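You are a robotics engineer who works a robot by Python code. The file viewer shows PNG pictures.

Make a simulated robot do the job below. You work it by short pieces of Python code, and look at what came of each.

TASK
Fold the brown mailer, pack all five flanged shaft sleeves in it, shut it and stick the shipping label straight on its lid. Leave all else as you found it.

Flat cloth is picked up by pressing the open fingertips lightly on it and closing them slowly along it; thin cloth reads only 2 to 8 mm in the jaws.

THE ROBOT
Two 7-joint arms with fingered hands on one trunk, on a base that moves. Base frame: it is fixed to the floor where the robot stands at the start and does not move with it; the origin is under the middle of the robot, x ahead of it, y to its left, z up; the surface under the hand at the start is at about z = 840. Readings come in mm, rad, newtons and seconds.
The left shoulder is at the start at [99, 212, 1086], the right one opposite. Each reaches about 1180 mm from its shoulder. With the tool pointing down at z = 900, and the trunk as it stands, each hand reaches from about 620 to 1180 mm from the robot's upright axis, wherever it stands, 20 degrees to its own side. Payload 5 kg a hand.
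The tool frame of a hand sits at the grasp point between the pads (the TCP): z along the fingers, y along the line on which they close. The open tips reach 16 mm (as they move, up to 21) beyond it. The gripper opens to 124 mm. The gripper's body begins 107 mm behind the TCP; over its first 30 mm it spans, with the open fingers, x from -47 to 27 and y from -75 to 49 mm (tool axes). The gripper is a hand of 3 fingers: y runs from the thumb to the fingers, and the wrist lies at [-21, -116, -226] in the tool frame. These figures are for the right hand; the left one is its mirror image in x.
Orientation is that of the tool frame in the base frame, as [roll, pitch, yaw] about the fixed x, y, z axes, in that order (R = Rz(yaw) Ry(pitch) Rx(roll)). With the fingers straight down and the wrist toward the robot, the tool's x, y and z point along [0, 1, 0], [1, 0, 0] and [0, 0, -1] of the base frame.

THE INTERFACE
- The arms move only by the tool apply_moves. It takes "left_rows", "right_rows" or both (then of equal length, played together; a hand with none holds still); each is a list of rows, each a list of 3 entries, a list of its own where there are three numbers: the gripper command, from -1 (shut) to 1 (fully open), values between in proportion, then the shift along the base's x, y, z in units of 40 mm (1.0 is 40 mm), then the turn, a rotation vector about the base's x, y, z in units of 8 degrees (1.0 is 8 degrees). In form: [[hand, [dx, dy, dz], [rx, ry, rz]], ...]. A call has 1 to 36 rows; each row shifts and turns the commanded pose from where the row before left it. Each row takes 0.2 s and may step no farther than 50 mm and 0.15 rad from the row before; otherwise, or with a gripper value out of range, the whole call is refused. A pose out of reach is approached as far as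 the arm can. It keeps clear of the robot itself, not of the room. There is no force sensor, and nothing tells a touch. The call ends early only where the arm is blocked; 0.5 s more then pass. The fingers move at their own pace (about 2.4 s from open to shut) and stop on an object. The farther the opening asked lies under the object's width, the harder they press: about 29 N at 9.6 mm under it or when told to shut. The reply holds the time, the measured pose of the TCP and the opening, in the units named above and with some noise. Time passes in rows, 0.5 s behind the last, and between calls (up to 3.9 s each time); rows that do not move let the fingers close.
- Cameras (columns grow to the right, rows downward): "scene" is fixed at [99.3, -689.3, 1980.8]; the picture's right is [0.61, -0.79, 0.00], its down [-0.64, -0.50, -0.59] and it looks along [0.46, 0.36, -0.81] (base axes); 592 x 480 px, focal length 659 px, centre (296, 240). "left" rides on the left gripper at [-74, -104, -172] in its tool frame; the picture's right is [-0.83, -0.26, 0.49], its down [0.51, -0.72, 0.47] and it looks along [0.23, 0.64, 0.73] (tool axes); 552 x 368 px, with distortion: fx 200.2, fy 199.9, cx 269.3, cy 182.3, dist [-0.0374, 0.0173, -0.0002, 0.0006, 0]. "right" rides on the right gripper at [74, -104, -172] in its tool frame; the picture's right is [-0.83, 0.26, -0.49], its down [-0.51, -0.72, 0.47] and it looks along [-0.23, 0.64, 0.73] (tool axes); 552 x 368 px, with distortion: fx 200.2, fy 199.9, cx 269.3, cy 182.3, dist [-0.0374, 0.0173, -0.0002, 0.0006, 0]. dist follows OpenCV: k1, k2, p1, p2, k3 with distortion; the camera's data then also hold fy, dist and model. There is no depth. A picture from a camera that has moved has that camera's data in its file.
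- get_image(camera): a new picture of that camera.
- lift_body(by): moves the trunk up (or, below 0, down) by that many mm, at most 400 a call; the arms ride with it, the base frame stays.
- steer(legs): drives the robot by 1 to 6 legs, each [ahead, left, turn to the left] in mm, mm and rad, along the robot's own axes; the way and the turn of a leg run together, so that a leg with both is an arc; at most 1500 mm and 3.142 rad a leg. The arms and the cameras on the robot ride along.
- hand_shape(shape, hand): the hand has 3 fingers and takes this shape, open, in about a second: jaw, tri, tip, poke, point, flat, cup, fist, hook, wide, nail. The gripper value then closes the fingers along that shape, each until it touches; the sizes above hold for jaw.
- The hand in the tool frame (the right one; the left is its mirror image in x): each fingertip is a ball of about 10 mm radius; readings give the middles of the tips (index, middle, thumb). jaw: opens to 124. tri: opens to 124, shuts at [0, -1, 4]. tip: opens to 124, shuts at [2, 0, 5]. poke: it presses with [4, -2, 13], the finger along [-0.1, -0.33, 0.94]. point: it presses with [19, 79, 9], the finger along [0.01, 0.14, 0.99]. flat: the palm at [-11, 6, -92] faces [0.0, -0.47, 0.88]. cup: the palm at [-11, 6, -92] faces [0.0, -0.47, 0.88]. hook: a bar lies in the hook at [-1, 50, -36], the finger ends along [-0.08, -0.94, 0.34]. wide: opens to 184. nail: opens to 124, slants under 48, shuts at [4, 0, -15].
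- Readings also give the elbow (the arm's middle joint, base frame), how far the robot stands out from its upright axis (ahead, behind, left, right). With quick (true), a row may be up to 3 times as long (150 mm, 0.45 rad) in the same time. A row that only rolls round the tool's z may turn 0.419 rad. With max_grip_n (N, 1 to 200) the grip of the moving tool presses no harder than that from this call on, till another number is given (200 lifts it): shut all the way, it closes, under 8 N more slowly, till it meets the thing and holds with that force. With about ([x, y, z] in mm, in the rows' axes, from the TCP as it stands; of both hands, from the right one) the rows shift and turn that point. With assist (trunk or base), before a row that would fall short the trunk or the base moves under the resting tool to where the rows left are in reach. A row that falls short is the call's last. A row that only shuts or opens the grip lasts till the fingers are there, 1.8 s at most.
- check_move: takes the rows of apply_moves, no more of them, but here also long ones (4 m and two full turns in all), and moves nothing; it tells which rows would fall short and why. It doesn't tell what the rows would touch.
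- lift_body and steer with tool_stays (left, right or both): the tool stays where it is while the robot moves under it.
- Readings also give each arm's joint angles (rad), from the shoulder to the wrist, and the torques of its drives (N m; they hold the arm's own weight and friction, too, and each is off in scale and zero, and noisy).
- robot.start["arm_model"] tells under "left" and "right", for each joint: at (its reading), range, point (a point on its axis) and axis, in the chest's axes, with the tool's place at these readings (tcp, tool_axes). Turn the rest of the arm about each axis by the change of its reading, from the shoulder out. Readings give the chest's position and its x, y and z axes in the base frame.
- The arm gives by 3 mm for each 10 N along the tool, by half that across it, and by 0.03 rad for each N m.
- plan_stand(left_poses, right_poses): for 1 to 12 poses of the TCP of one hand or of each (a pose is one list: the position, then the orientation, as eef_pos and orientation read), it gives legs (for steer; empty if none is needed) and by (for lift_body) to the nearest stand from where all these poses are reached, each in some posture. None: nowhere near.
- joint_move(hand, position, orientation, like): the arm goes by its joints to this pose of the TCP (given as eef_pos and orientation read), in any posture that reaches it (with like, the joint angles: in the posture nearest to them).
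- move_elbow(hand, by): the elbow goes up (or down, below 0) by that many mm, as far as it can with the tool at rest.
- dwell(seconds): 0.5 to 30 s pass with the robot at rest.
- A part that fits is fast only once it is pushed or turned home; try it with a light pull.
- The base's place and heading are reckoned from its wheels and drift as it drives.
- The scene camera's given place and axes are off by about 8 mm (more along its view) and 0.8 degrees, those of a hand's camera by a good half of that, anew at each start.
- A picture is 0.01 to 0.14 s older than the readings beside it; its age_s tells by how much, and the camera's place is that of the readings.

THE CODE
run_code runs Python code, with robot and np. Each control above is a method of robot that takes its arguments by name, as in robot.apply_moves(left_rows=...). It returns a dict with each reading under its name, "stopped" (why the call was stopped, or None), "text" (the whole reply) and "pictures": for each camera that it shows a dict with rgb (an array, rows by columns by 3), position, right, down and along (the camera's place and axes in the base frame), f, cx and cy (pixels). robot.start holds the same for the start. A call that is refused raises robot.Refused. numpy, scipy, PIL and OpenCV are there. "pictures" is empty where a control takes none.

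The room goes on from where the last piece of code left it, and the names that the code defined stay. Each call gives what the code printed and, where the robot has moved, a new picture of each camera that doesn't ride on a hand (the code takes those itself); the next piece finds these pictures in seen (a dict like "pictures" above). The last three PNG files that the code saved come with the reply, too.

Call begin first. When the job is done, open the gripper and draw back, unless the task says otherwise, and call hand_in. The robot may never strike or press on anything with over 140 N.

Request:
begin()

```text
The code runs in /workdir/runs/start0.
time_s: 0.0
left_eef_pos: [831.1, 26.0, 1110.2]
left_orientation: [3.14, 0.001, 1.571]
left_opening: 123.4
left_shape: jaw
left_fingertips: [[-8.4, 70.7, 3.7], [15.9, 70.8, 5.4], [0.1, -71.7, 2.5]]
left_joint angles: [1.99, 0.264, -0.679, 1.627, 0.674, -2.011, 0.756]
left_joint torques: [43.74, -0.07, 8.51, 5.19, -0.63, 1.12, 0.39]
left_elbow: [564.0, 315.7, 1013.4]
right_eef_pos: [647.5, -522.7, 1105.8]
right_orientation: [-3.141, -0.001, 1.57]
right_opening: 123.7
right_shape: jaw
right_fingertips: [[9.6, 71.8, 4.3], [-15.8, 72.0, 5.3], [0.2, -72.4, 1.7]]
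right_joint angles: [0.698, 1.81, 0.281, 1.89, 1.672, -1.216, 0.403]
right_joint torques: [17.23, 30.7, 18.3, -5.34, -0.33, 0.84, -0.32]
right_elbow: [127.6, -675.5, 1211.1]
trunk travel left (down, up): [-275.0, 288.0]
robot x, y, heading: [-2.5, -1.3, -0.004]
stands out: [928.0, 297.0, 404.0, 759.0]
chest position: [83.0, -0.3, 1097.4]
chest axes: [[0.8074, 0.0, -0.59], [0.0, 1.0, 0.0], [0.59, 0.0, 0.8074]]
at 0 s; pictures: scene
```

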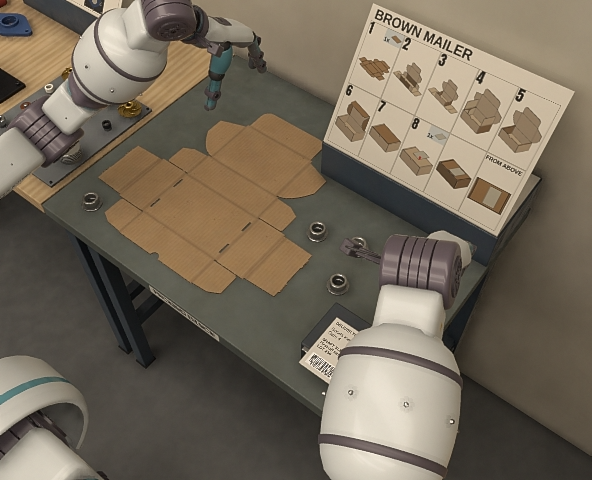

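```python
from PIL import Image
import json
print({k:(v if k not in('pictures','text','arm_model') else '...') for k,v in robot.start.items()})
print(robot.start['arm_model'])
for c in ['scene','left','right']:
    r=robot.get_image(camera=c)
    p=r['pictures'][c]
    print(c,{k:v for k,v in p.items() if k!='rgb'})
    im=Image.fromarray(p['rgb']); im=im.resize((im.width*2,im.height*2),Image.LANCZOS); im.save(c+'.png')
```

```text
{'stopped': None, 'text': '...', 'time_s': 0.0, 'left_eef_pos': [831.1, 26.0, 1110.2], 'left_orientation': [3.14, 0.001, 1.571], 'left_opening': 123.4, 'left_shape': 'jaw', 'left_fingertips': [[-8.4, 70.7, 3.7], [15.9, 70.8, 5.4], [0.1, -71.7, 2.5]], 'left_joint angles': [1.99, 0.264, -0.679, 1.627, 0.674, -2.011, 0.756], 'left_joint torques': [43.74, -0.07, 8.51, 5.19, -0.63, 1.12, 0.39], 'left_elbow': [564.0, 315.7, 1013.4], 'right_eef_pos': [647.5, -522.7, 1105.8], 'right_orientation': [-3.141, -0.001, 1.57], 'right_opening': 123.7, 'right_shape': 'jaw', 'right_fingertips': [[9.6, 71.8, 4.3], [-15.8, 72.0, 5.3], [0.2, -72.4, 1.7]], 'right_joint angles': [0.698, 1.81, 0.281, 1.89, 1.672, -1.216, 0.403], 'right_joint torques': [17.23, 30.7, 18.3, -5.34, -0.33, 0.84, -0.32], 'right_elbow': [127.6, -675.5, 1211.1], 'trunk travel left (down, up)': [-275.0, 288.0], 'robot x, y, heading': [-2.5, -1.3, -0.004], 'stands out': [928.0, 297.0, 404.0, 759.0], 'chest position': [83.0, -0.3, 1097.4], 'chest axes': [[0.8074, 0.0, -0.59], [0.0, 1.0, 0.0], [0.59, 0.0, 0.8074]], 'pictures': '...', 'arm_model': '...'}
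{'left': {'at': [1.99037, 0.26354, -0.67981, 1.62647, 0.6737, -2.0101, 0.75538], 'range': [[-1.15192, 2.96706], [-0.40143, 2.56563], [-2.56563, 2.56563], [0.03491, 2.51327], [-2.86234, 2.86234], [-2.00713, 2.00713], [-3.00197, 3.00197]], 'point': [[20.0, 127.9, 0.0], [20.0, 211.7, 0.0], [146.5, 249.1, 56.4], [435.8, 314.6, 216.1], [436.6, 235.0, 338.2], [371.7, 48.7, 564.6], [424.3, 48.7, 548.7]], 'axis': [[0.0, -1.0, 0.0], [-0.4074, 0.0, 0.9133], [-0.8817, -0.2605, -0.3933], [0.4411, -0.7508, -0.4916], [0.216, 0.6205, -0.7539], [-0.1986, -0.7281, -0.6561], [-0.9571, -0.0001, 0.2898]], 'slides': [False, False, False, False, False, False, False], 'tcp': [598.2, 27.4, 450.9], 'tool_axes': [[-0.0001, 1.0, 0.0], [0.8074, 0.0001, 0.59], [0.59, 0.0, -0.8074]]}, 'right': {'at': [0.69761, 1.81026, 0.28187, 1.89037, 1.6715, -1.21615, 0.40282], 'range': [[-1.15192, 2.96706], [-0.40143, 2.56563], [-2.56563, 2.56563], [0.03491, 2.51327], [-2.86234, 2.86234], [-2.00713, 2.00713], [-3.00197, 3.00197]], 'point': [[20.0, -128.0, 0.0], [20.0, -211.7, 0.0], [-1.9, -351.2, 26.1], [-32.7, -674.1, 116.5], [50.7, -654.5, 234.5], [225.4, -544.1, 452.3], [278.1, -544.1, 436.4]], 'axis': [[0.0, -1.0, 0.0], [-0.7664, 0.0, -0.6424], [-0.1524, -0.9715, 0.1818], [-0.8126, 0.2278, 0.5365], [0.582, 0.3677, 0.7253], [0.1135, -0.9199, 0.3753], [0.9573, 0.0001, -0.2892]], 'slides': [False, False, False, False, False, False, False], 'tcp': [452.0, -522.7, 338.7], 'tool_axes': [[-0.0002, 1.0, -0.0001], [0.8071, 0.0002, 0.5904], [0.5904, 0.0, -0.8071]]}}
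scene {'position': array([  99.3, -689.3, 1980.8]), 'right': array([ 0.6149, -0.7886,  0.    ]), 'down': array([-0.639 , -0.4983, -0.586 ]), 'along': array([ 0.4621,  0.3603, -0.8103]), 'f': 659.4, 'cx': 296.0, 'cy': 240.0, 'age_s': 0.081}
left {'position': array([ 728.3,  -45.7, 1280.9]), 'right': array([-0.2601, -0.8298, -0.4937]), 'down': array([-0.7226,  0.5065, -0.4704]), 'along': array([ 0.6404,  0.2345, -0.7314]), 'f': 200.2, 'cx': 269.3, 'cy': 182.3, 'fy': 199.9, 'dist': array([-0.0374,  0.0173, -0.0002,  0.0006,  0.    ]), 'model': 'radial', 'age_s': 0.048}
right {'position': array([ 543.4, -448.8, 1276.2]), 'right': array([ 0.2621, -0.8299,  0.4926]), 'down': array([-0.7204, -0.5079, -0.4722]), 'along': array([ 0.642 , -0.2311, -0.731 ]), 'f': 200.2, 'cx': 269.3, 'cy': 182.3, 'fy': 199.9, 'dist': array([-0.0374,  0.0173, -0.0002,  0.0006,  0.    ]), 'model': 'radial', 'age_s': 0.018}
at 0 s; pictures: scene.png, left.png, right.png
```

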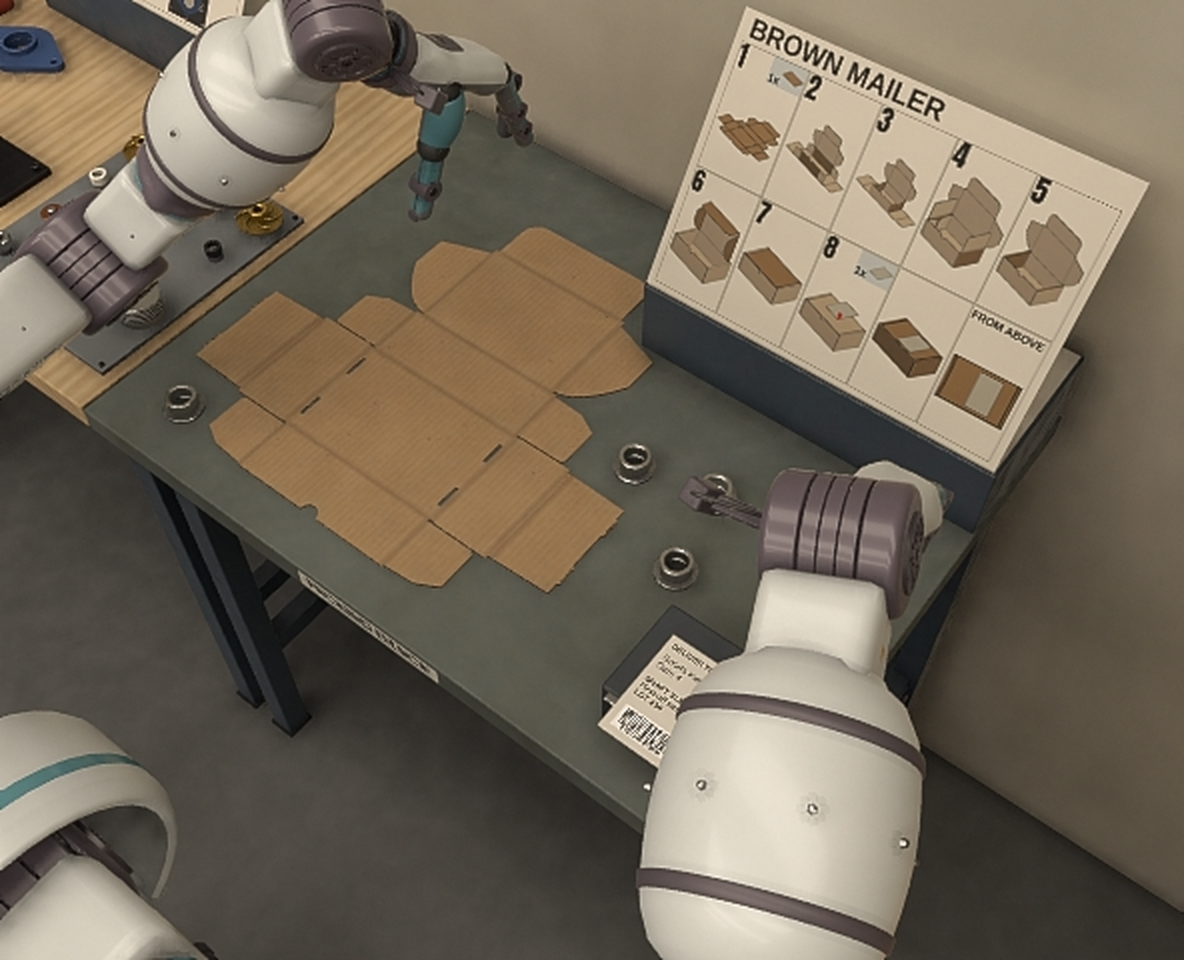

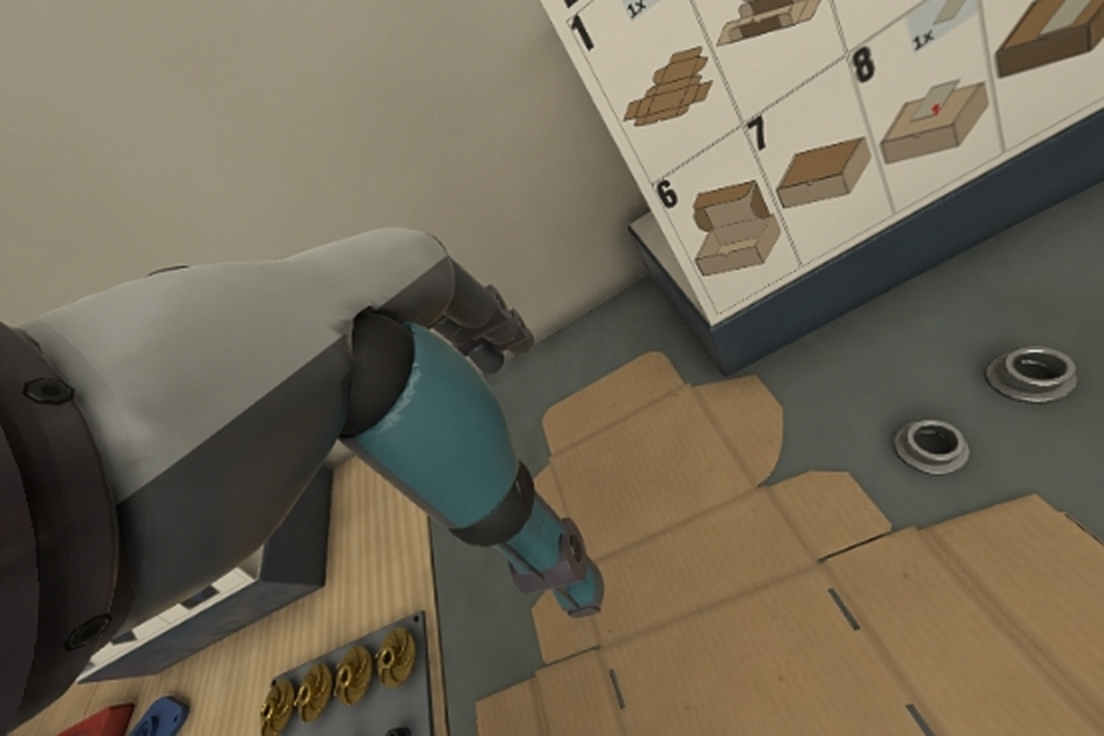

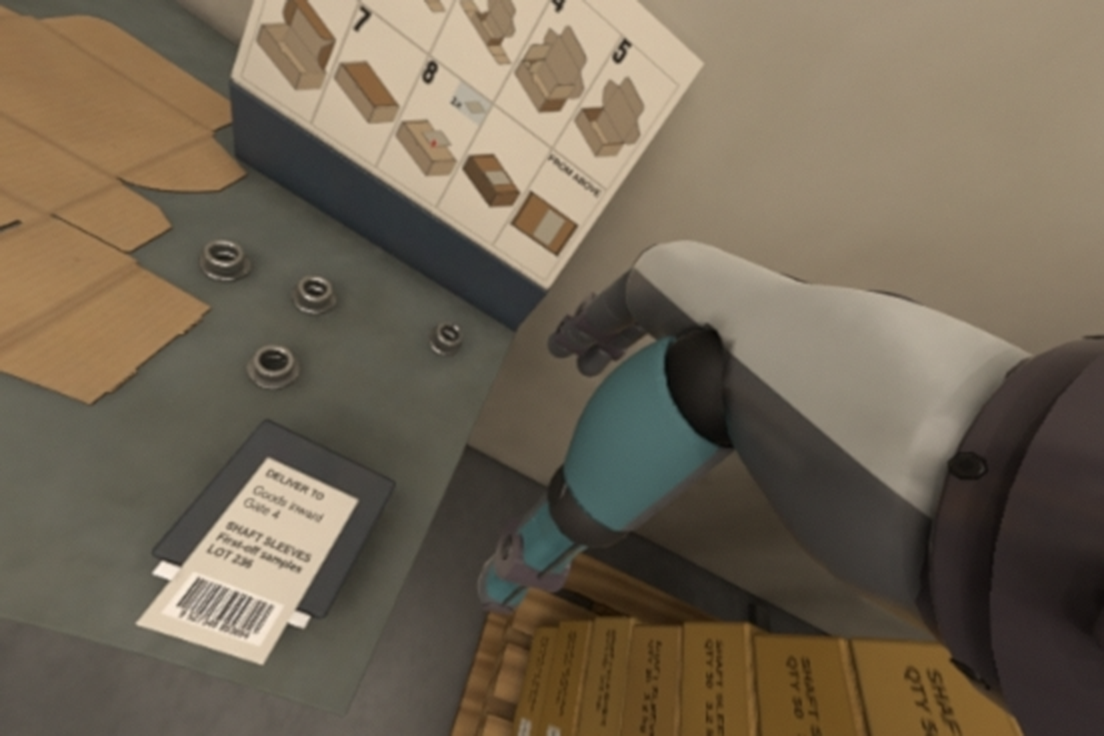

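```python
import cv2
from scipy.spatial.transform import Rotation as Rot
np.set_printoptions(precision=3,suppress=True,linewidth=160)
def pic(c):
    return robot.get_image(camera=c)['pictures'][c]
def proj(p,P):
    P=np.asarray(P,float); d=P-p['position']
    z=d@p['along']; x=d@p['right']/z; y=d@p['down']/z
    if 'dist' in p:
        k1,k2,p1,p2,k3=p['dist']; r2=x*x+y*y; f=1+k1*r2+k2*r2*r2+k3*r2**3
        x,y=x*f+2*p1*x*y+p2*(r2+2*x*x), y*f+p1*(r2+2*y*y)+2*p2*x*y
    u=p['cx']+p['f']*x; v=p['cy']+p.get('fy',p['f'])*y
    u=np.where(z>0,u,-1e4)
    return np.stack([u,v],-1)
def ray(p,u,v):
    x=(u-p['cx'])/p['f']; y=(v-p['cy'])/p.get('fy',p['f'])
    if 'dist' in p:
        K=np.array([[p['f'],0,p['cx']],[0,p['fy'],p['cy']],[0,0,1]])
        x,y=cv2.undistortPoints(np.array([[[u,v]]],float),K,np.array(p['dist'],float))[0,0]
    d=p['along']+x*p['right']+y*p['down']; return d/np.linalg.norm(d)
def hit(p,u,v,z=840):
    d=ray(p,u,v); return p['position']+d*(z-p['position'][2])/d[2]
def tri(obs):
    A=np.zeros((3,3));b=np.zeros(3)
    for p,u,v in obs:
        d=ray(p,u,v);M=np.eye(3)-np.outer(d,d);A+=M;b+=M@p['position']
    X=np.linalg.solve(A,b)
    return X,[float(np.linalg.norm(np.cross(X-p['position'],ray(p,u,v)))) for p,u,v in obs]
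def ortho(p,z=840,xr=(450,1250),yr=(-650,400),s=1.2,grid=50,name=None):
    # picture up = +x, picture left = +y
    xs=np.arange(xr[1],xr[0],-1/s); ys=np.arange(yr[1],yr[0],-1/s)
    X,Y=np.meshgrid(xs,ys,indexing='ij'); P=np.stack([X,Y,np.full_like(X,z)],-1)
    uv=proj(p,P).astype(np.float32)
    im=cv2.remap(p['rgb'],uv[...,0],uv[...,1],cv2.INTER_CUBIC)
    im=np.ascontiguousarray(im)
    if grid:
        ov=im.copy()
        for x in range(int(np.ceil(xr[0]/grid)*grid),xr[1],grid):
            r=int(round((xr[1]-x)*s)); cv2.line(ov,(0,r),(im.shape[1],r),(0,255,255),1); cv2.putText(im,str(x),(2,r-2),0,0.4,(255,255,0),1);cv2.putText(ov,str(x),(2,r-2),0,0.4,(255,255,0),1)
        for y in range(int(np.ceil(yr[0]/grid)*grid),yr[1],grid):
            c=int(round((yr[1]-y)*s)); cv2.line(ov,(c,0),(c,im.shape[0]),(0,255,255),1); cv2.putText(im,str(y),(c+2,12),0,0.4,(255,255,0),1);cv2.putText(ov,str(y),(c+2,12),0,0.4,(255,255,0),1)
        im=cv2.addWeighted(im,0.75,ov,0.25,0)
    if name: Image.fromarray(im).save(name)
    return im
def crop(p,box=None,s=3,name='crop.png'):
    im=Image.fromarray(p['rgb'])
    if box: im=im.crop(box)
    im=im.resize((int(im.width*s),int(im.height*s)),Image.BICUBIC); im.save(name); return im
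S0=pic('scene');L0=pic('left');R0=pic('right')
crop(S0,(315,0,585,245),5,'card.png')
ortho(S0,name='o.png')
ortho(L0,name='ol.png')
```

```text
at 0 s; pictures: card.png, o.png, ol.png
```

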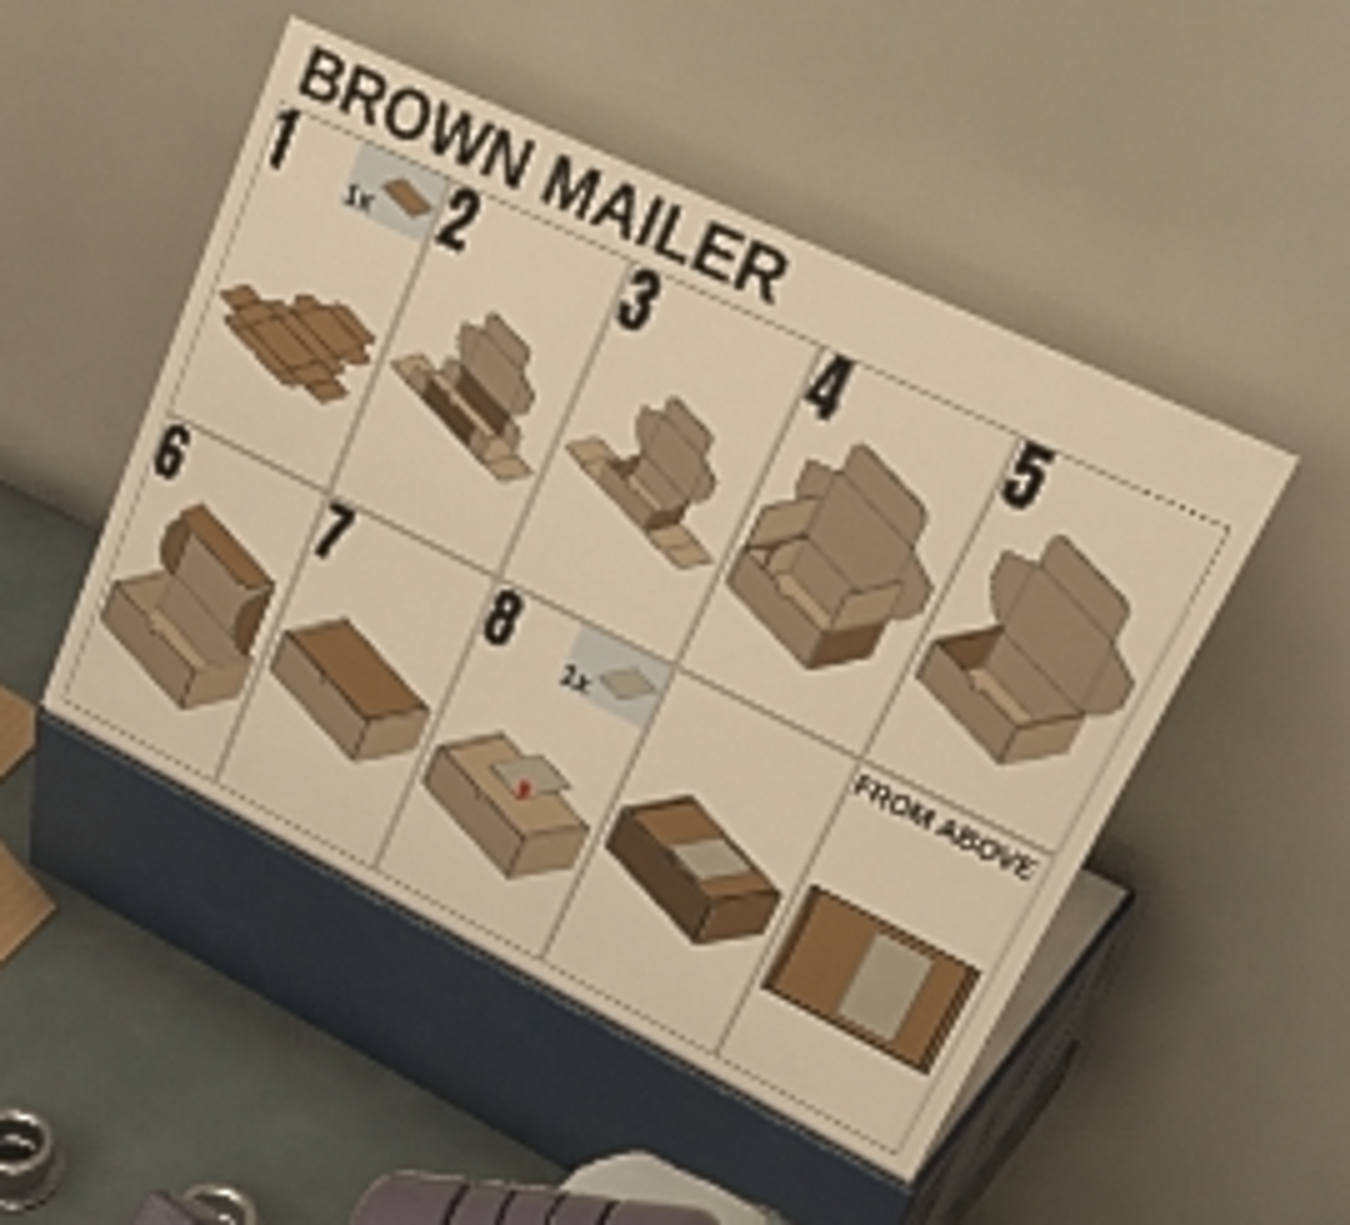

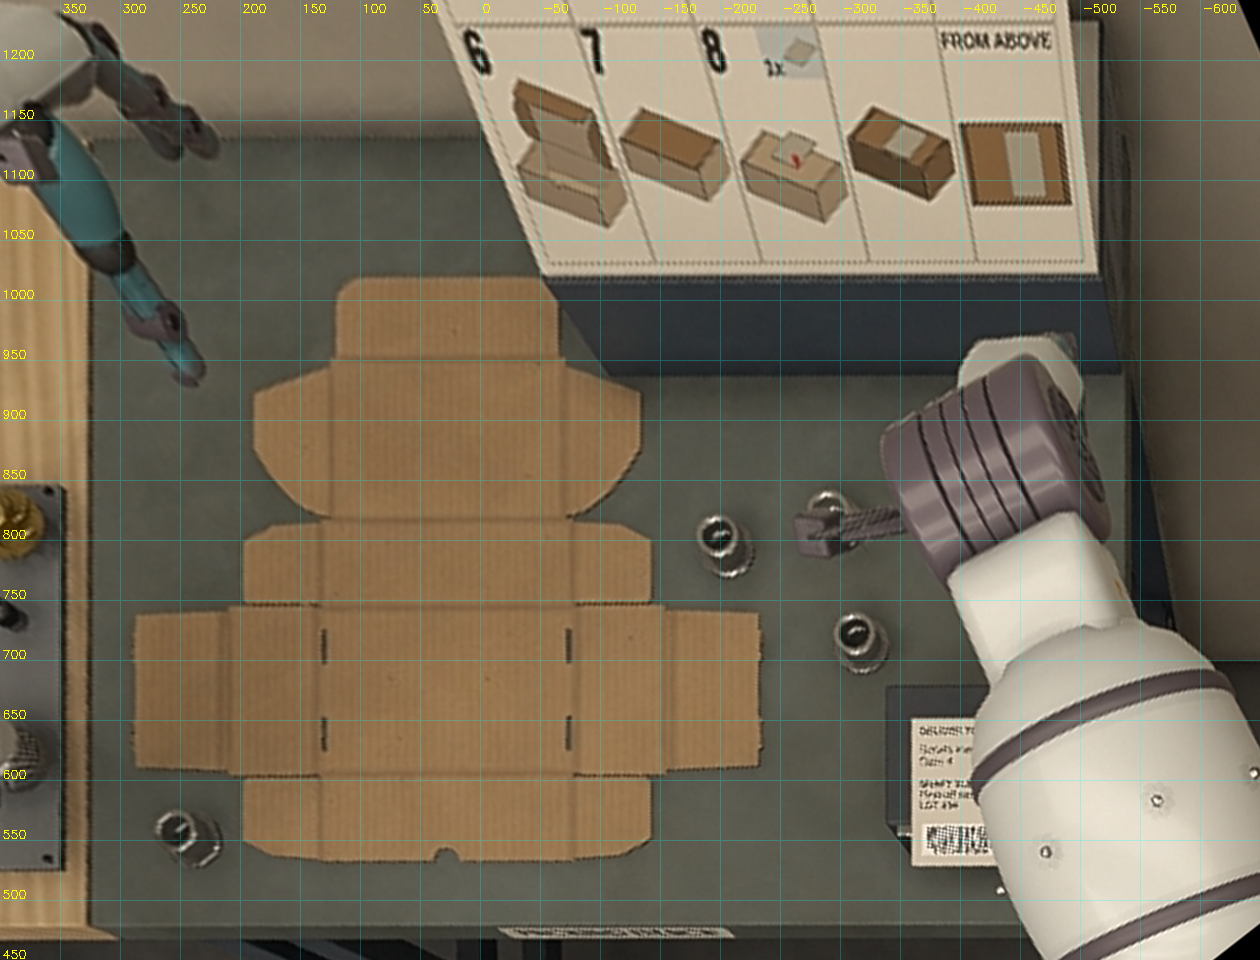

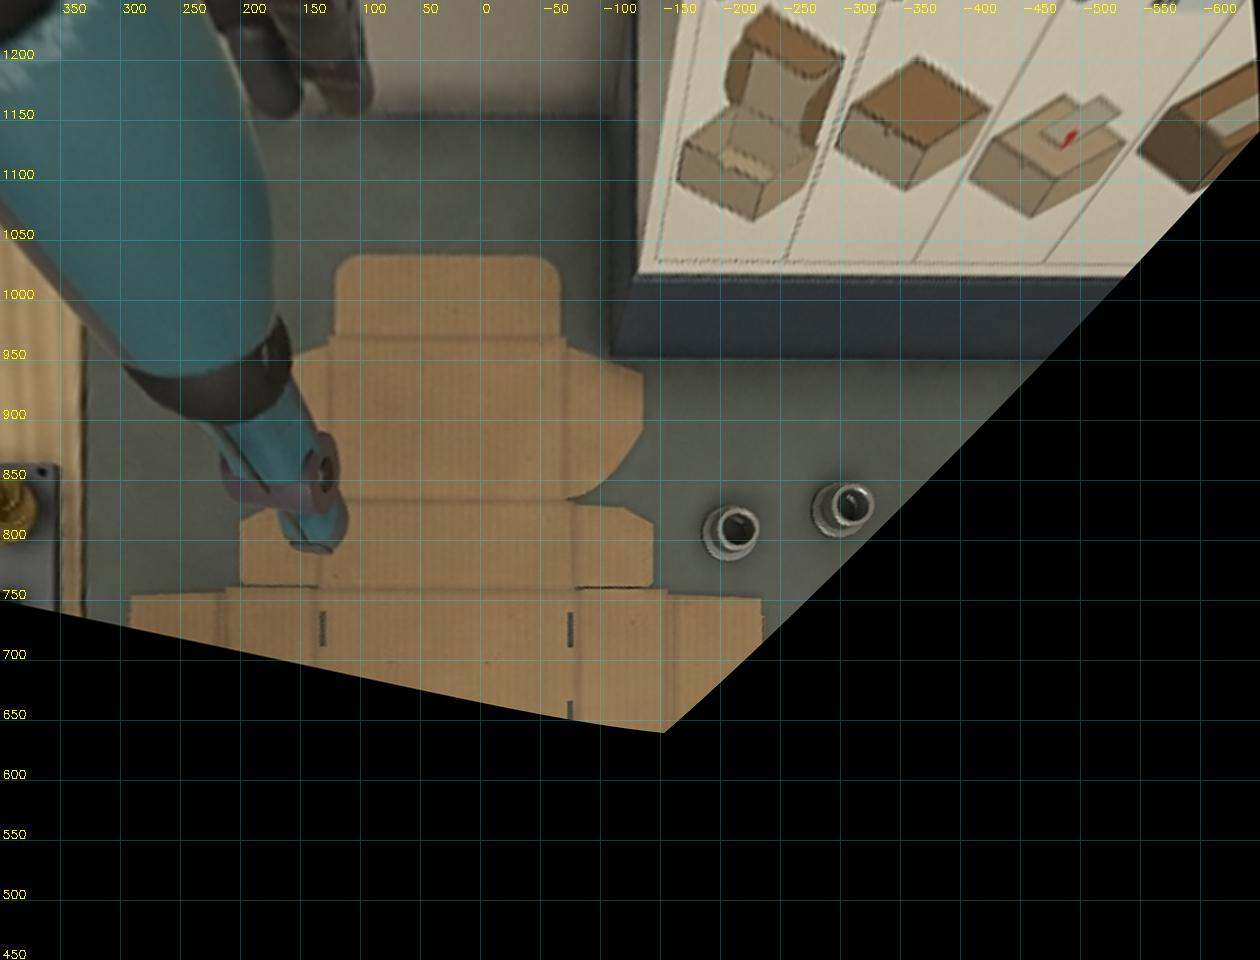

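```python
from scipy.optimize import least_squares
AM=robot.start['arm_model']
ST=dict(robot.start)
def Rof(o): return Rot.from_euler('xyz',o).as_matrix()
def eul(R): return Rot.from_matrix(R).as_euler('xyz')
def Rx(d): return Rot.from_euler('x',d,degrees=True).as_matrix()
def Ry(d): return Rot.from_euler('y',d,degrees=True).as_matrix()
def Rz(d): return Rot.from_euler('z',d,degrees=True).as_matrix()
RD=np.array([[0,1,0],[1,0,0],[0,0,-1.]])
def ori(yaw=0,pitch=0,roll=0):
    # yaw: heading of tool y (thumb->fingers); pitch>0: fingers point forward (along heading); roll about heading
    return Rz(yaw)@Rx(roll)@Ry(-pitch)@RD
def meas(h): return np.array(ST[h+'_eef_pos']),Rof(ST[h+'_orientation'])
def fk(h,q,st=None,pts=False):
    st=st or ST
    m=AM[h];R=np.eye(3);t=np.zeros(3);P=[];A=[]
    for i in range(7):
        a=np.array(m['axis'][i]);p=np.array(m['point'][i])
        P.append(R@p+t);A.append(R@a)
        Ri=Rot.from_rotvec(a/np.linalg.norm(a)*(q[i]-m['at'][i])).as_matrix()
        t=R@(p-Ri@p)+t;R=R@Ri
    C=np.array(st['chest axes']).T;c=np.array(st['chest position'])
    pos=C@(R@np.array(m['tcp'])+t)+c;Rt=C@R@np.array(m['tool_axes']).T
    if pts: return pos,Rt,np.array(P)@C.T+c,np.array(A)@C.T
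    return pos,Rt
for h in ['left','right']:
    o=fk(h,ST[h+'_joint angles'],pts=True);print(o[0],ST[h+'_eef_pos']);print(o[1]);print(o[2])
def ik(h,p,R,q0=None,st=None,margin=0.05):
    rg=np.array(AM[h]['range']);lo=rg[:,0]+margin;hi=rg[:,1]-margin
    q=np.clip(np.array(q0 if q0 is not None else ST[h+'_joint angles'],float),lo,hi)
    for it in range(80):
        pos,Rt,P,A=fk(h,q,st,True)
        e=np.r_[(p-pos)/300,Rot.from_matrix(R@Rt.T).as_rotvec()]
        if np.linalg.norm(e)<1e-3:break
        J=np.vstack([np.cross(A,pos-P).T/300,A.T]);w=np.ones(7)
        for k in range(3):
            Jw=J*w;dq=w*(Jw.T@np.linalg.solve(Jw@Jw.T+1e-3*np.eye(6),e))
            bad=((q<=lo+1e-6)&(dq<0))|((q>=hi-1e-6)&(dq>0))
            if not bad.any():break
            w[bad]=0
        dq*=min(1,0.3/ (np.abs(dq).max()+1e-9));q=np.clip(q+dq,lo,hi)
    return q,np.linalg.norm(e),P
for h,s in(('left',1),('right',-1)):
  for yaw in (0,-45,-90,-135):
    print(h,yaw*s,[round(ik(h,np.array([x,28+s*y,850.]),ori(yaw*s))[1],2) for x in(530,600,680,760,900,1020) for y in(0,260)])
```

```text
[ 831.821   27.552 1108.524] [831.1, 26.0, 1110.2]
[[-0.001  1.    -0.001]
 [ 1.     0.001 -0.001]
 [-0.001 -0.001 -1.   ]]
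[[  99.148  127.6   1085.6  ]
 [  99.148  211.4   1085.6  ]
 [ 234.532  248.864 1056.456]
 [ 562.289  314.537 1014.615]
 [ 634.972  235.018 1112.794]
 [ 716.144   48.88  1334.018]
 [ 749.206   48.884 1290.126]]
[ 647.777 -523.134 1103.922] [647.5, -522.7, 1105.8]
[[ 0.     1.     0.   ]
 [ 1.    -0.     0.001]
 [ 0.001  0.    -1.   ]]
[[  99.148 -128.3   1085.6  ]
 [  99.148 -212.    1085.6  ]
 [  96.854 -351.509 1119.557]
 [ 125.303 -674.439 1210.617]
 [ 262.287 -654.93  1256.641]
 [ 531.927 -544.7   1329.364]
 [ 565.078 -544.673 1285.419]]
left 0 [np.float64(0.06), np.float64(0.12), np.float64(0.0), np.float64(0.0), np.float64(0.0), np.float64(0.0), np.float64(0.0), np.float64(0.0), np.float64(0.0), np.float64(0.0), np.float64(0.0), np.float64(0.0)]
left -45 [np.float64(0.0), np.float64(0.0), np.float64(0.0), np.float64(0.0), np.float64(0.0), np.float64(0.0), np.float64(0.0), np.float64(0.0), np.float64(0.0), np.float64(0.0), np.float64(0.0), np.float64(0.0)]
left -90 [np.float64(0.0), np.float64(0.0), np.float64(0.0), np.float64(0.0), np.float64(0.0), np.float64(0.0), np.float64(0.0), np.float64(0.0), np.float64(0.0), np.float64(0.0), np.float64(0.09), np.float64(0.13)]
left -135 [np.float64(0.0), np.float64(0.0), np.float64(0.0), np.float64(0.0), np.float64(0.0), np.float64(0.0), np.float64(0.0), np.float64(0.0), np.float64(0.0), np.float64(0.0), np.float64(0.32), np.float64(0.29)]
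right 0 [np.float64(0.22), np.float64(0.15), np.float64(0.16), np.float64(0.0), np.float64(0.18), np.float64(0.0), np.float64(0.25), np.float64(0.0), np.float64(0.56), np.float64(0.0), np.float64(0.92), np.float64(0.03)]
right 45 [np.float64(0.0), np.float64(0.0), np.float64(0.0), np.float64(0.0), np.float64(0.0), np.float64(0.0), np.float64(0.0), np.float64(0.0), np.float64(0.39), np.float64(0.0), np.float64(0.84), np.float64(0.14)]
right 90 [np.float64(0.0), np.float64(0.0), np.float64(0.0), np.float64(0.0), np.float64(0.0), np.float64(0.0), np.float64(0.13), np.float64(0.0), np.float64(0.64), np.float64(0.0), np.float64(1.07), np.float64(0.46)]
right 135 [np.float64(0.0), np.float64(0.0), np.float64(0.11), np.float64(0.0), np.float64(0.3), np.float64(0.0), np.float64(0.53), np.float64(0.0), np.float64(0.96), np.float64(0.32), np.float64(1.29), np.float64(0.74)]
at 0 s; pictures: none, as the robot has not moved
```

```python
CMD={h:[*meas(h),1.0] for h in('left','right')}
def upd(r):
    for k,v in r.items():
        if k not in('pictures',): ST[k]=v
    return r
def sync(h=None):
    for k in([h] if h else ['left','right']):
        p,R=meas(k);CMD[k][0]=p;CMD[k][1]=R
def rep():
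    for h in('left','right'):
        p,R=meas(h);e=p-CMD[h][0];a=np.degrees(Rot.from_matrix(R@CMD[h][1].T).as_rotvec())
        print(h[0].upper(),p,'err',e.round(1),'ang',a.round(1),'open',ST[h+'_opening'],'q',np.round(ST[h+'_joint angles'],2))
def interp(a,b,t):
    return a[0]+(b[0]-a[0])*t, Rot.from_rotvec(Rot.from_matrix(b[1]@a[1].T).as_rotvec()*t).as_matrix()@a[1]
def nsteps(a,b,step,ang):
    return max(1,int(np.ceil(max(np.linalg.norm(b[0]-a[0])/step,np.linalg.norm(Rot.from_matrix(b[1]@a[1].T).as_rotvec())/ang)-1e-9)))
def fill(h,w,prev):
    if w is None: return list(prev)
    w=list(w)+[None]*(3-len(w))
    return [np.array(w[0],float) if w[0] is not None else prev[0], w[1] if w[1] is not None else prev[1], w[2] if w[2] is not None else prev[2]]
def plan(L=None,R=None,step=30,ang=0.12):
    W={'left':L,'right':R};hs=[h for h in W if W[h] is not None];n=max(len(W[h]) for h in hs)
    cur={h:list(CMD[h]) for h in hs};out={h:[] for h in hs}
    for i in range(n):
        nx={h:fill(h,W[h][i] if i<len(W[h]) else None,cur[h]) for h in hs}
        k=max(nsteps(cur[h],nx[h],step,ang) for h in hs)
        for h in hs:
            for j in range(1,k+1):
                out[h].append([*interp(cur[h],nx[h],j/k),nx[h][2]])
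        cur=nx
    return out
def torows(seq,start):
    rows=[];pv=start
    for s in seq:
        rows.append([float(s[2]),[float(x) for x in (s[0]-pv[0])/40],[float(x) for x in np.degrees(Rot.from_matrix(s[1]@pv[1].T).as_rotvec())/8]]);pv=s
    return rows
class Stop(Exception):pass
def go(L=None,R=None,step=30,ang=0.12,quiet=False,**kw):
    out=plan(L,R,step,ang);n=len(next(iter(out.values())))
    for i in range(0,n,36):
        args={h+'_rows':torows(out[h][i:i+36],CMD[h]) for h in out}
        r=upd(robot.apply_moves(**args,**kw))
        for h in out: CMD[h]=list(out[h][i:i+36][-1])
        if r['stopped']:
            print('STOPPED',r['stopped']);rep()
            for h in out: sync(h)
            raise Stop(r['stopped'])
    if not quiet: rep()
    return r
def chk(L=None,R=None):
    out=plan(L,R,step=1e5,ang=3.0)
    r=robot.check_move(**{h+'_rows':torows(out[h],CMD[h]) for h in out});print(r['text']);return r
def shape(h,s):
    r=upd(robot.hand_shape(shape=s,hand=h));CMD[h][2]=1.0;print(h,s,ST[h+'_opening'],ST[h+'_fingertips']);return r
def tips(h):
    p,R=meas(h);return np.array(ST[h+'_fingertips'])@R.T+p
r=chk(L=[([680,150,1050],ori(-20,-20))])
r=chk(L=[([620,150,1050],ori(-20,-35))])
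r=chk(L=[([680,150,1050],ori(-90,0))])
r=chk(R=[([680,-200,1050],ori(90,0))])
```

```text
every row is in reach
left fingertips at the last pose, as now bent (base frame): [[739.0, 121.0, 1021.0], [747.0, 144.0, 1020.0], [617.0, 175.0, 1072.0]]
every row is in reach
left fingertips at the last pose, as now bent (base frame): [[670.0, 124.0, 1005.0], [678.0, 148.0, 1004.0], [564.0, 172.0, 1089.0]]
every row is in reach
left fingertips at the last pose, as now bent (base frame): [[672.0, 80.0, 1045.0], [697.0, 80.0, 1044.0], [681.0, 223.0, 1047.0]]
every row is in reach
right fingertips at the last pose, as now bent (base frame): [[671.0, -129.0, 1045.0], [696.0, -128.0, 1044.0], [680.0, -272.0, 1047.0]]
at 0 s; pictures: scene
```

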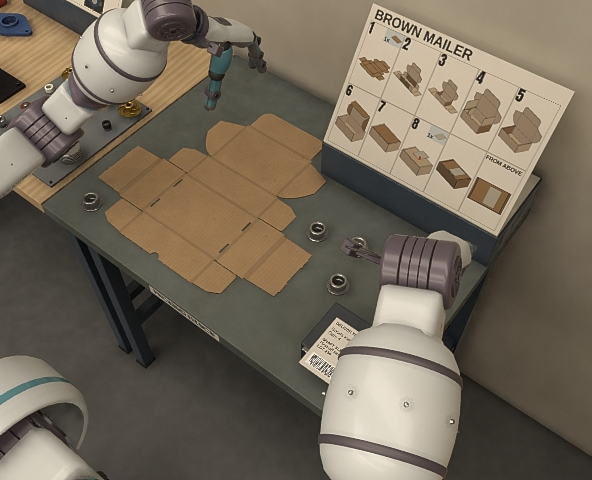

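```python
go(L=[([680,200,1080],ori(-45,0)),([680,200,1000],ori(-90,0))],R=[([660,-330,1100],ori(45,0)),([680,-200,1000],ori(90,0))])
L1=pic('left');R1=pic('right')
crop(L1,None,2,'l.png');crop(R1,None,2,'r.png')
print(ST['text'])
```

```text
L [681.6 202.4 997.1] err [ 1.6  2.4 -2.9] ang [ 0.1 -0.1 -0.1] open 123.8 q [ 1.75  0.8  -0.61  1.8   1.8  -1.73 -0.61]
R [ 680.1 -199.8  997.7] err [ 0.1  0.2 -2.3] ang [ 0.1  0.2 -0. ] open 123.8 q [-0.22  2.22  0.9   1.8   2.52 -1.04 -1.05]
time_s: 4.2
left_eef_pos: [681.6, 202.4, 997.1]
left_orientation: [-3.139, -0.002, -0.002]
left_opening: 123.8
left_shape: jaw
left_fingertips: [[-8.4, 70.7, 3.7], [15.9, 70.8, 5.4], [0.1, -71.7, 2.5]]
left_joint angles: [1.751, 0.798, -0.609, 1.803, 1.803, -1.731, -0.609]
left_joint torques: [35.35, 6.0, 9.95, 3.69, 0.72, 1.06, 0.33]
left_elbow: [425.0, 539.2, 957.1]
right_eef_pos: [680.1, -199.8, 997.7]
right_orientation: [3.139, -0.004, 3.141]
right_opening: 123.8
right_shape: jaw
right_fingertips: [[9.6, 71.8, 4.3], [-15.8, 72.0, 5.3], [0.2, -72.4, 1.7]]
right_joint angles: [-0.22, 2.22, 0.902, 1.801, 2.52, -1.045, -1.052]
right_joint torques: [32.63, 11.55, 17.82, -6.09, 0.85, 0.29, -0.19]
right_elbow: [347.9, -576.4, 1272.1]
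left joints allow a turn about the tool's z of: [2.269, -3.665]
right joints allow a turn about the tool's z of: [1.047, -2.094]
trunk travel left (down, up): [-275.0, 288.0]
robot x, y, heading: [-2.5, -1.3, -0.004]
stands out: [768.0, 297.0, 637.0, 671.0]
chest position: [82.9, 0.1, 1097.0]
chest axes: [[0.8068, 0.0, -0.5909], [0.0, 1.0, 0.0], [0.5909, 0.0, 0.8068]]
at 4 s; pictures: scene, l.png, r.png
```

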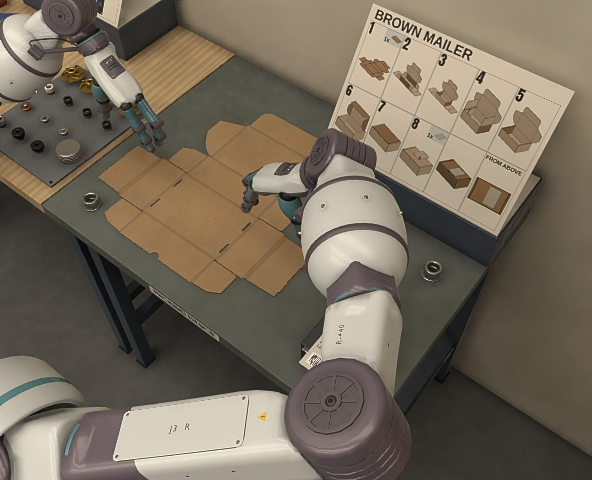

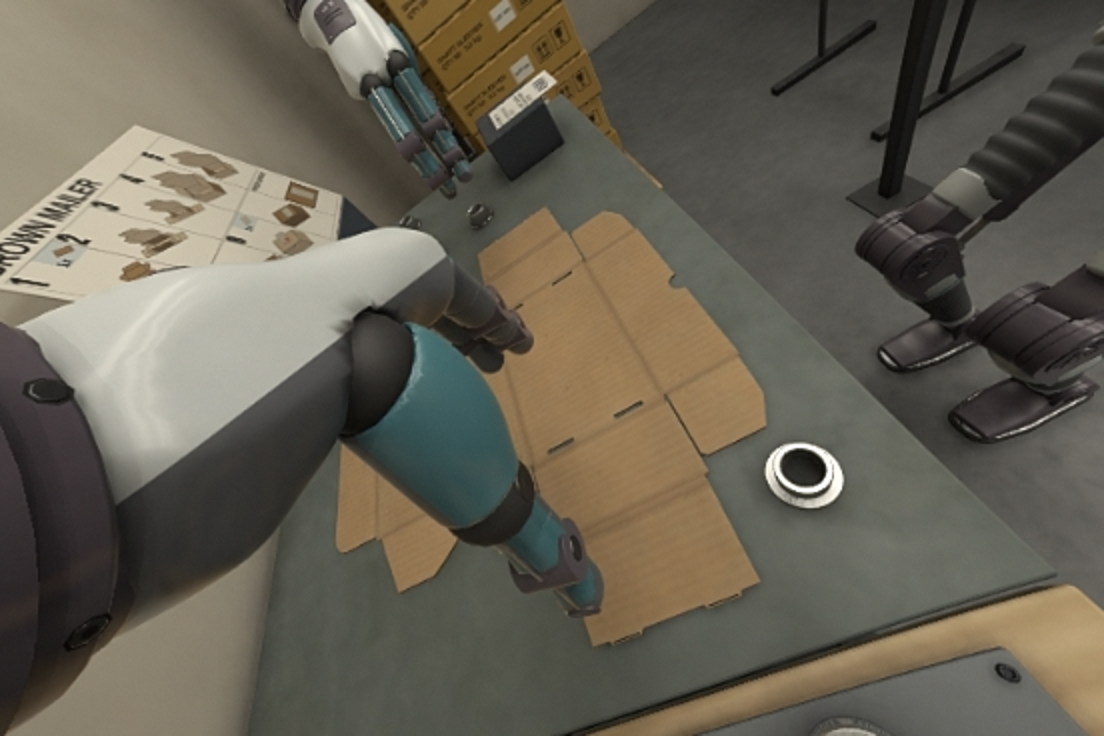

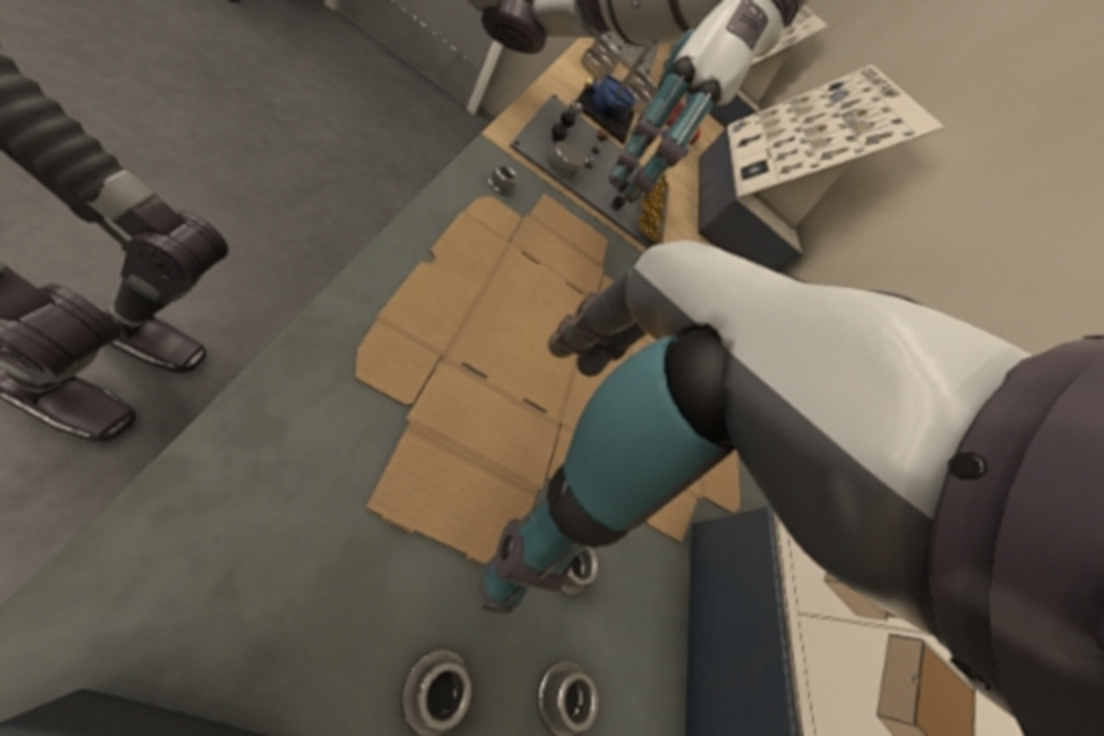

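```python
CAMT={'left':(np.array([-74,-104,-172.]),np.array([[-0.83,-0.26,0.49],[0.51,-0.72,0.47],[0.23,0.64,0.73]])),
      'right':(np.array([74,-104,-172.]),np.array([[-0.83,0.26,-0.49],[-0.51,-0.72,0.47],[-0.23,0.64,0.73]]))}
def campose(h,p,R):
    c,A=CAMT[h];B=A@R.T
    return dict(position=np.array(p)+R@c,right=B[0],down=B[1],along=B[2],f=200.2,fy=199.9,cx=269.3,cy=182.3,dist=np.array([-0.0374,0.0173,-0.0002,0.0006,0]))
pl=np.array([760,130,1050.]);Rl=ori(-70,35)
c=campose('left',pl,Rl);print(c)
for P in ([680,0,1030],[660,0,1030],[660,20,1050]): print(proj(c,P),np.linalg.norm(P-c['position']))
r=upd(robot.move_elbow(hand='right',by=-250));print(r['stopped'],ST['right_elbow'],ST['right_joint angles'])
```

```text
{'position': array([ 627.583,  277.45 , 1131.242]), 'right': array([-0.757, -0.348, -0.551]), 'down': array([ 0.37 ,  0.475, -0.798]), 'along': array([ 0.539, -0.807, -0.231]), 'f': 200.2, 'fy': 199.9, 'cx': 269.3, 'cy': 182.3, 'dist': array([-0.037,  0.017, -0.   ,  0.001,  0.   ])}
[350.633 159.424] 299.96010716878135
[365.119 153.004] 297.1184968922094
[358.687 145.252] 271.90385704591193
None [399.1, -584.6, 1042.6] [-1.164, 2.194, 2.161, 1.805, 1.965, -1.499, -0.679]
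at 7 s; pictures: scene
```

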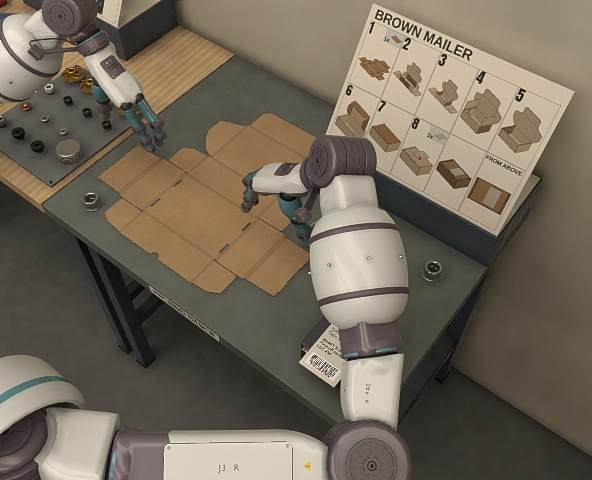

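```python
ql=ST['left_joint angles']
print(fk('right',ql)[0],fk('right',ql)[1].round(2))
go(R=[([640,-250,1080],ori(80,0))])
q,e,P=ik('right',np.array([640,-250,1080.]),ori(80,0),q0=ql);print(q,e,P[3])
def jm(h,p,R,like=None):
    kw={} if like is None else dict(like=[float(x) for x in like])
    r=upd(robot.joint_move(hand=h,position=[float(x) for x in p],orientation=[float(x) for x in eul(R)],**kw))
    print(r['stopped']);CMD[h][0]=np.array(p,float);CMD[h][1]=R;rep();return r
if e<0.01: jm('right',[640,-250,1080],ori(80,0),q)
```

```text
[ 680.65  -202.983  997.153] [[-1. -0. -0.]
 [-0.  1. -0.]
 [ 0. -0. -1.]]
L [681.5 202.4 999.2] err [ 1.5  2.4 -0.8] ang [ 0.1 -0.1 -0.1] open 123.8 q [ 1.74  0.8  -0.61  1.8   1.8  -1.73 -0.61]
R [ 640.  -250.8 1078.5] err [ 0.  -0.8 -1.5] ang [-0.  -0.5  0.1] open 123.8 q [-0.79  2.01  1.86  1.87  2.12 -1.41 -0.57]
[ 1.824  0.909 -0.534  1.869  1.875 -1.758 -0.411] 0.0004666462509932734 [ 396.515 -578.011 1001.532]
None
L [681.7 202.6 999.1] err [ 1.7  2.6 -0.9] ang [ 0.1 -0.1 -0.1] open 123.8 q [ 1.76  0.8  -0.61  1.8   1.81 -1.73 -0.61]
R [ 640.8 -249.4 1080.6] err [0.8 0.6 0.6] ang [-0.1 -0.2 -0.1] open 123.8 q [ 2.19  1.1  -1.06  1.87  2.06 -1.5  -0.52]
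at 19 s; pictures: scene
```

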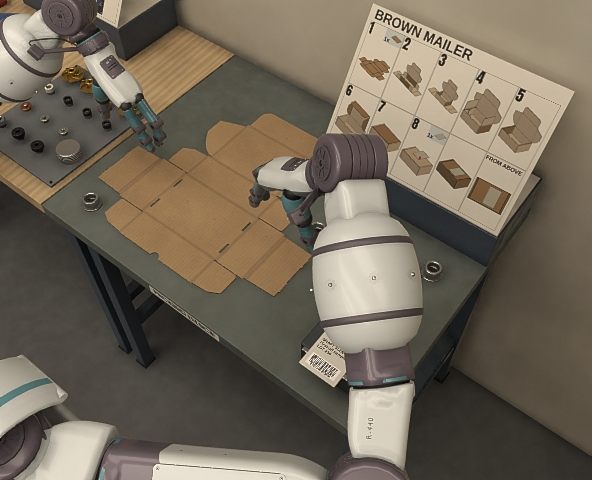

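```python
chk(L=[([790,150,1040],ori(-70,35))],R=[([690,10,1040],ori(20,0))])
go(L=[([790,150,1040],ori(-70,35))],R=[([690,-60,1040],ori(20,0))])
def vcam(p,target,up=(0,0,1),fov=40,size=500):
    # resample picture as if looking at target, upright
    a=np.array(target,float)-p['position'];a/=np.linalg.norm(a);r=np.cross(a,up);r/=np.linalg.norm(r);d=np.cross(a,r)
    W,H=(size,size) if np.isscalar(size) else size
    f=W/2/np.tan(np.radians(fov/2));u,v=np.meshgrid(np.arange(W)-W/2,np.arange(H)-H/2)
    P=p['position']+100*(a+u[...,None]/f*r+v[...,None]/f*d)
    uv=proj(p,P).astype(np.float32)
    im=cv2.remap(p['rgb'],uv[...,0],uv[...,1],cv2.INTER_CUBIC)
    return dict(rgb=im,position=p['position'],right=r,down=d,along=a,f=f,cx=W/2,cy=H/2)
def save(ims,name,cols=None):
    ims=[i['rgb'] if isinstance(i,dict) else i for i in ims];cols=cols or len(ims)
    H=max(i.shape[0] for i in ims);W=max(i.shape[1] for i in ims);rows=(len(ims)+cols-1)//cols
    o=np.zeros((H*rows,W*cols,3),np.uint8)
    for k,i in enumerate(ims): o[k//cols*H:k//cols*H+i.shape[0],k%cols*W:k%cols*W+i.shape[1]]=i
    Image.fromarray(o).save(name)
go(R=[([690,10,1040],None)])
p=pic('left');crop(p,None,2,'l.png');save([vcam(p,[690,10,1090],fov=55,size=700)],'v.png')
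```

```text
every row is in reach
left fingertips at the last pose, as now bent (base frame): [[803.0, 92.0, 1076.0], [827.0, 99.0, 1076.0], [771.0, 206.0, 996.0]]
right fingertips at the last pose, as now bent (base frame): [[754.0, 43.0, 1036.0], [763.0, 20.0, 1035.0], [622.0, -15.0, 1038.0]]
L [ 791.2  151.3 1038.5] err [ 1.2  1.3 -1.5] ang [ 0.1  0.2 -0.1] open 123.8 q [ 1.56  0.7  -0.38  1.71  1.78 -1.22 -0.56]
R [ 691.4  -61.3 1041.5] err [ 1.4 -1.3  1.5] ang [ 0.1  0.1 -0.3] open 123.9 q [ 2.33  0.78 -1.29  2.07  1.3  -1.47  0.95]
L [ 791.4  151.8 1038.1] err [ 1.4  1.8 -1.9] ang [ 0.1  0.2 -0.1] open 123.8 q [ 1.55  0.7  -0.38  1.71  1.78 -1.22 -0.56]
R [ 691.9    8.2 1040.5] err [ 1.9 -1.8  0.5] ang [ 0.1 -0.1 -0.2] open 123.9 q [ 2.35  0.64 -1.32  2.03  1.26 -1.49  1.04]
at 23 s; pictures: scene, l.png, v.png
```

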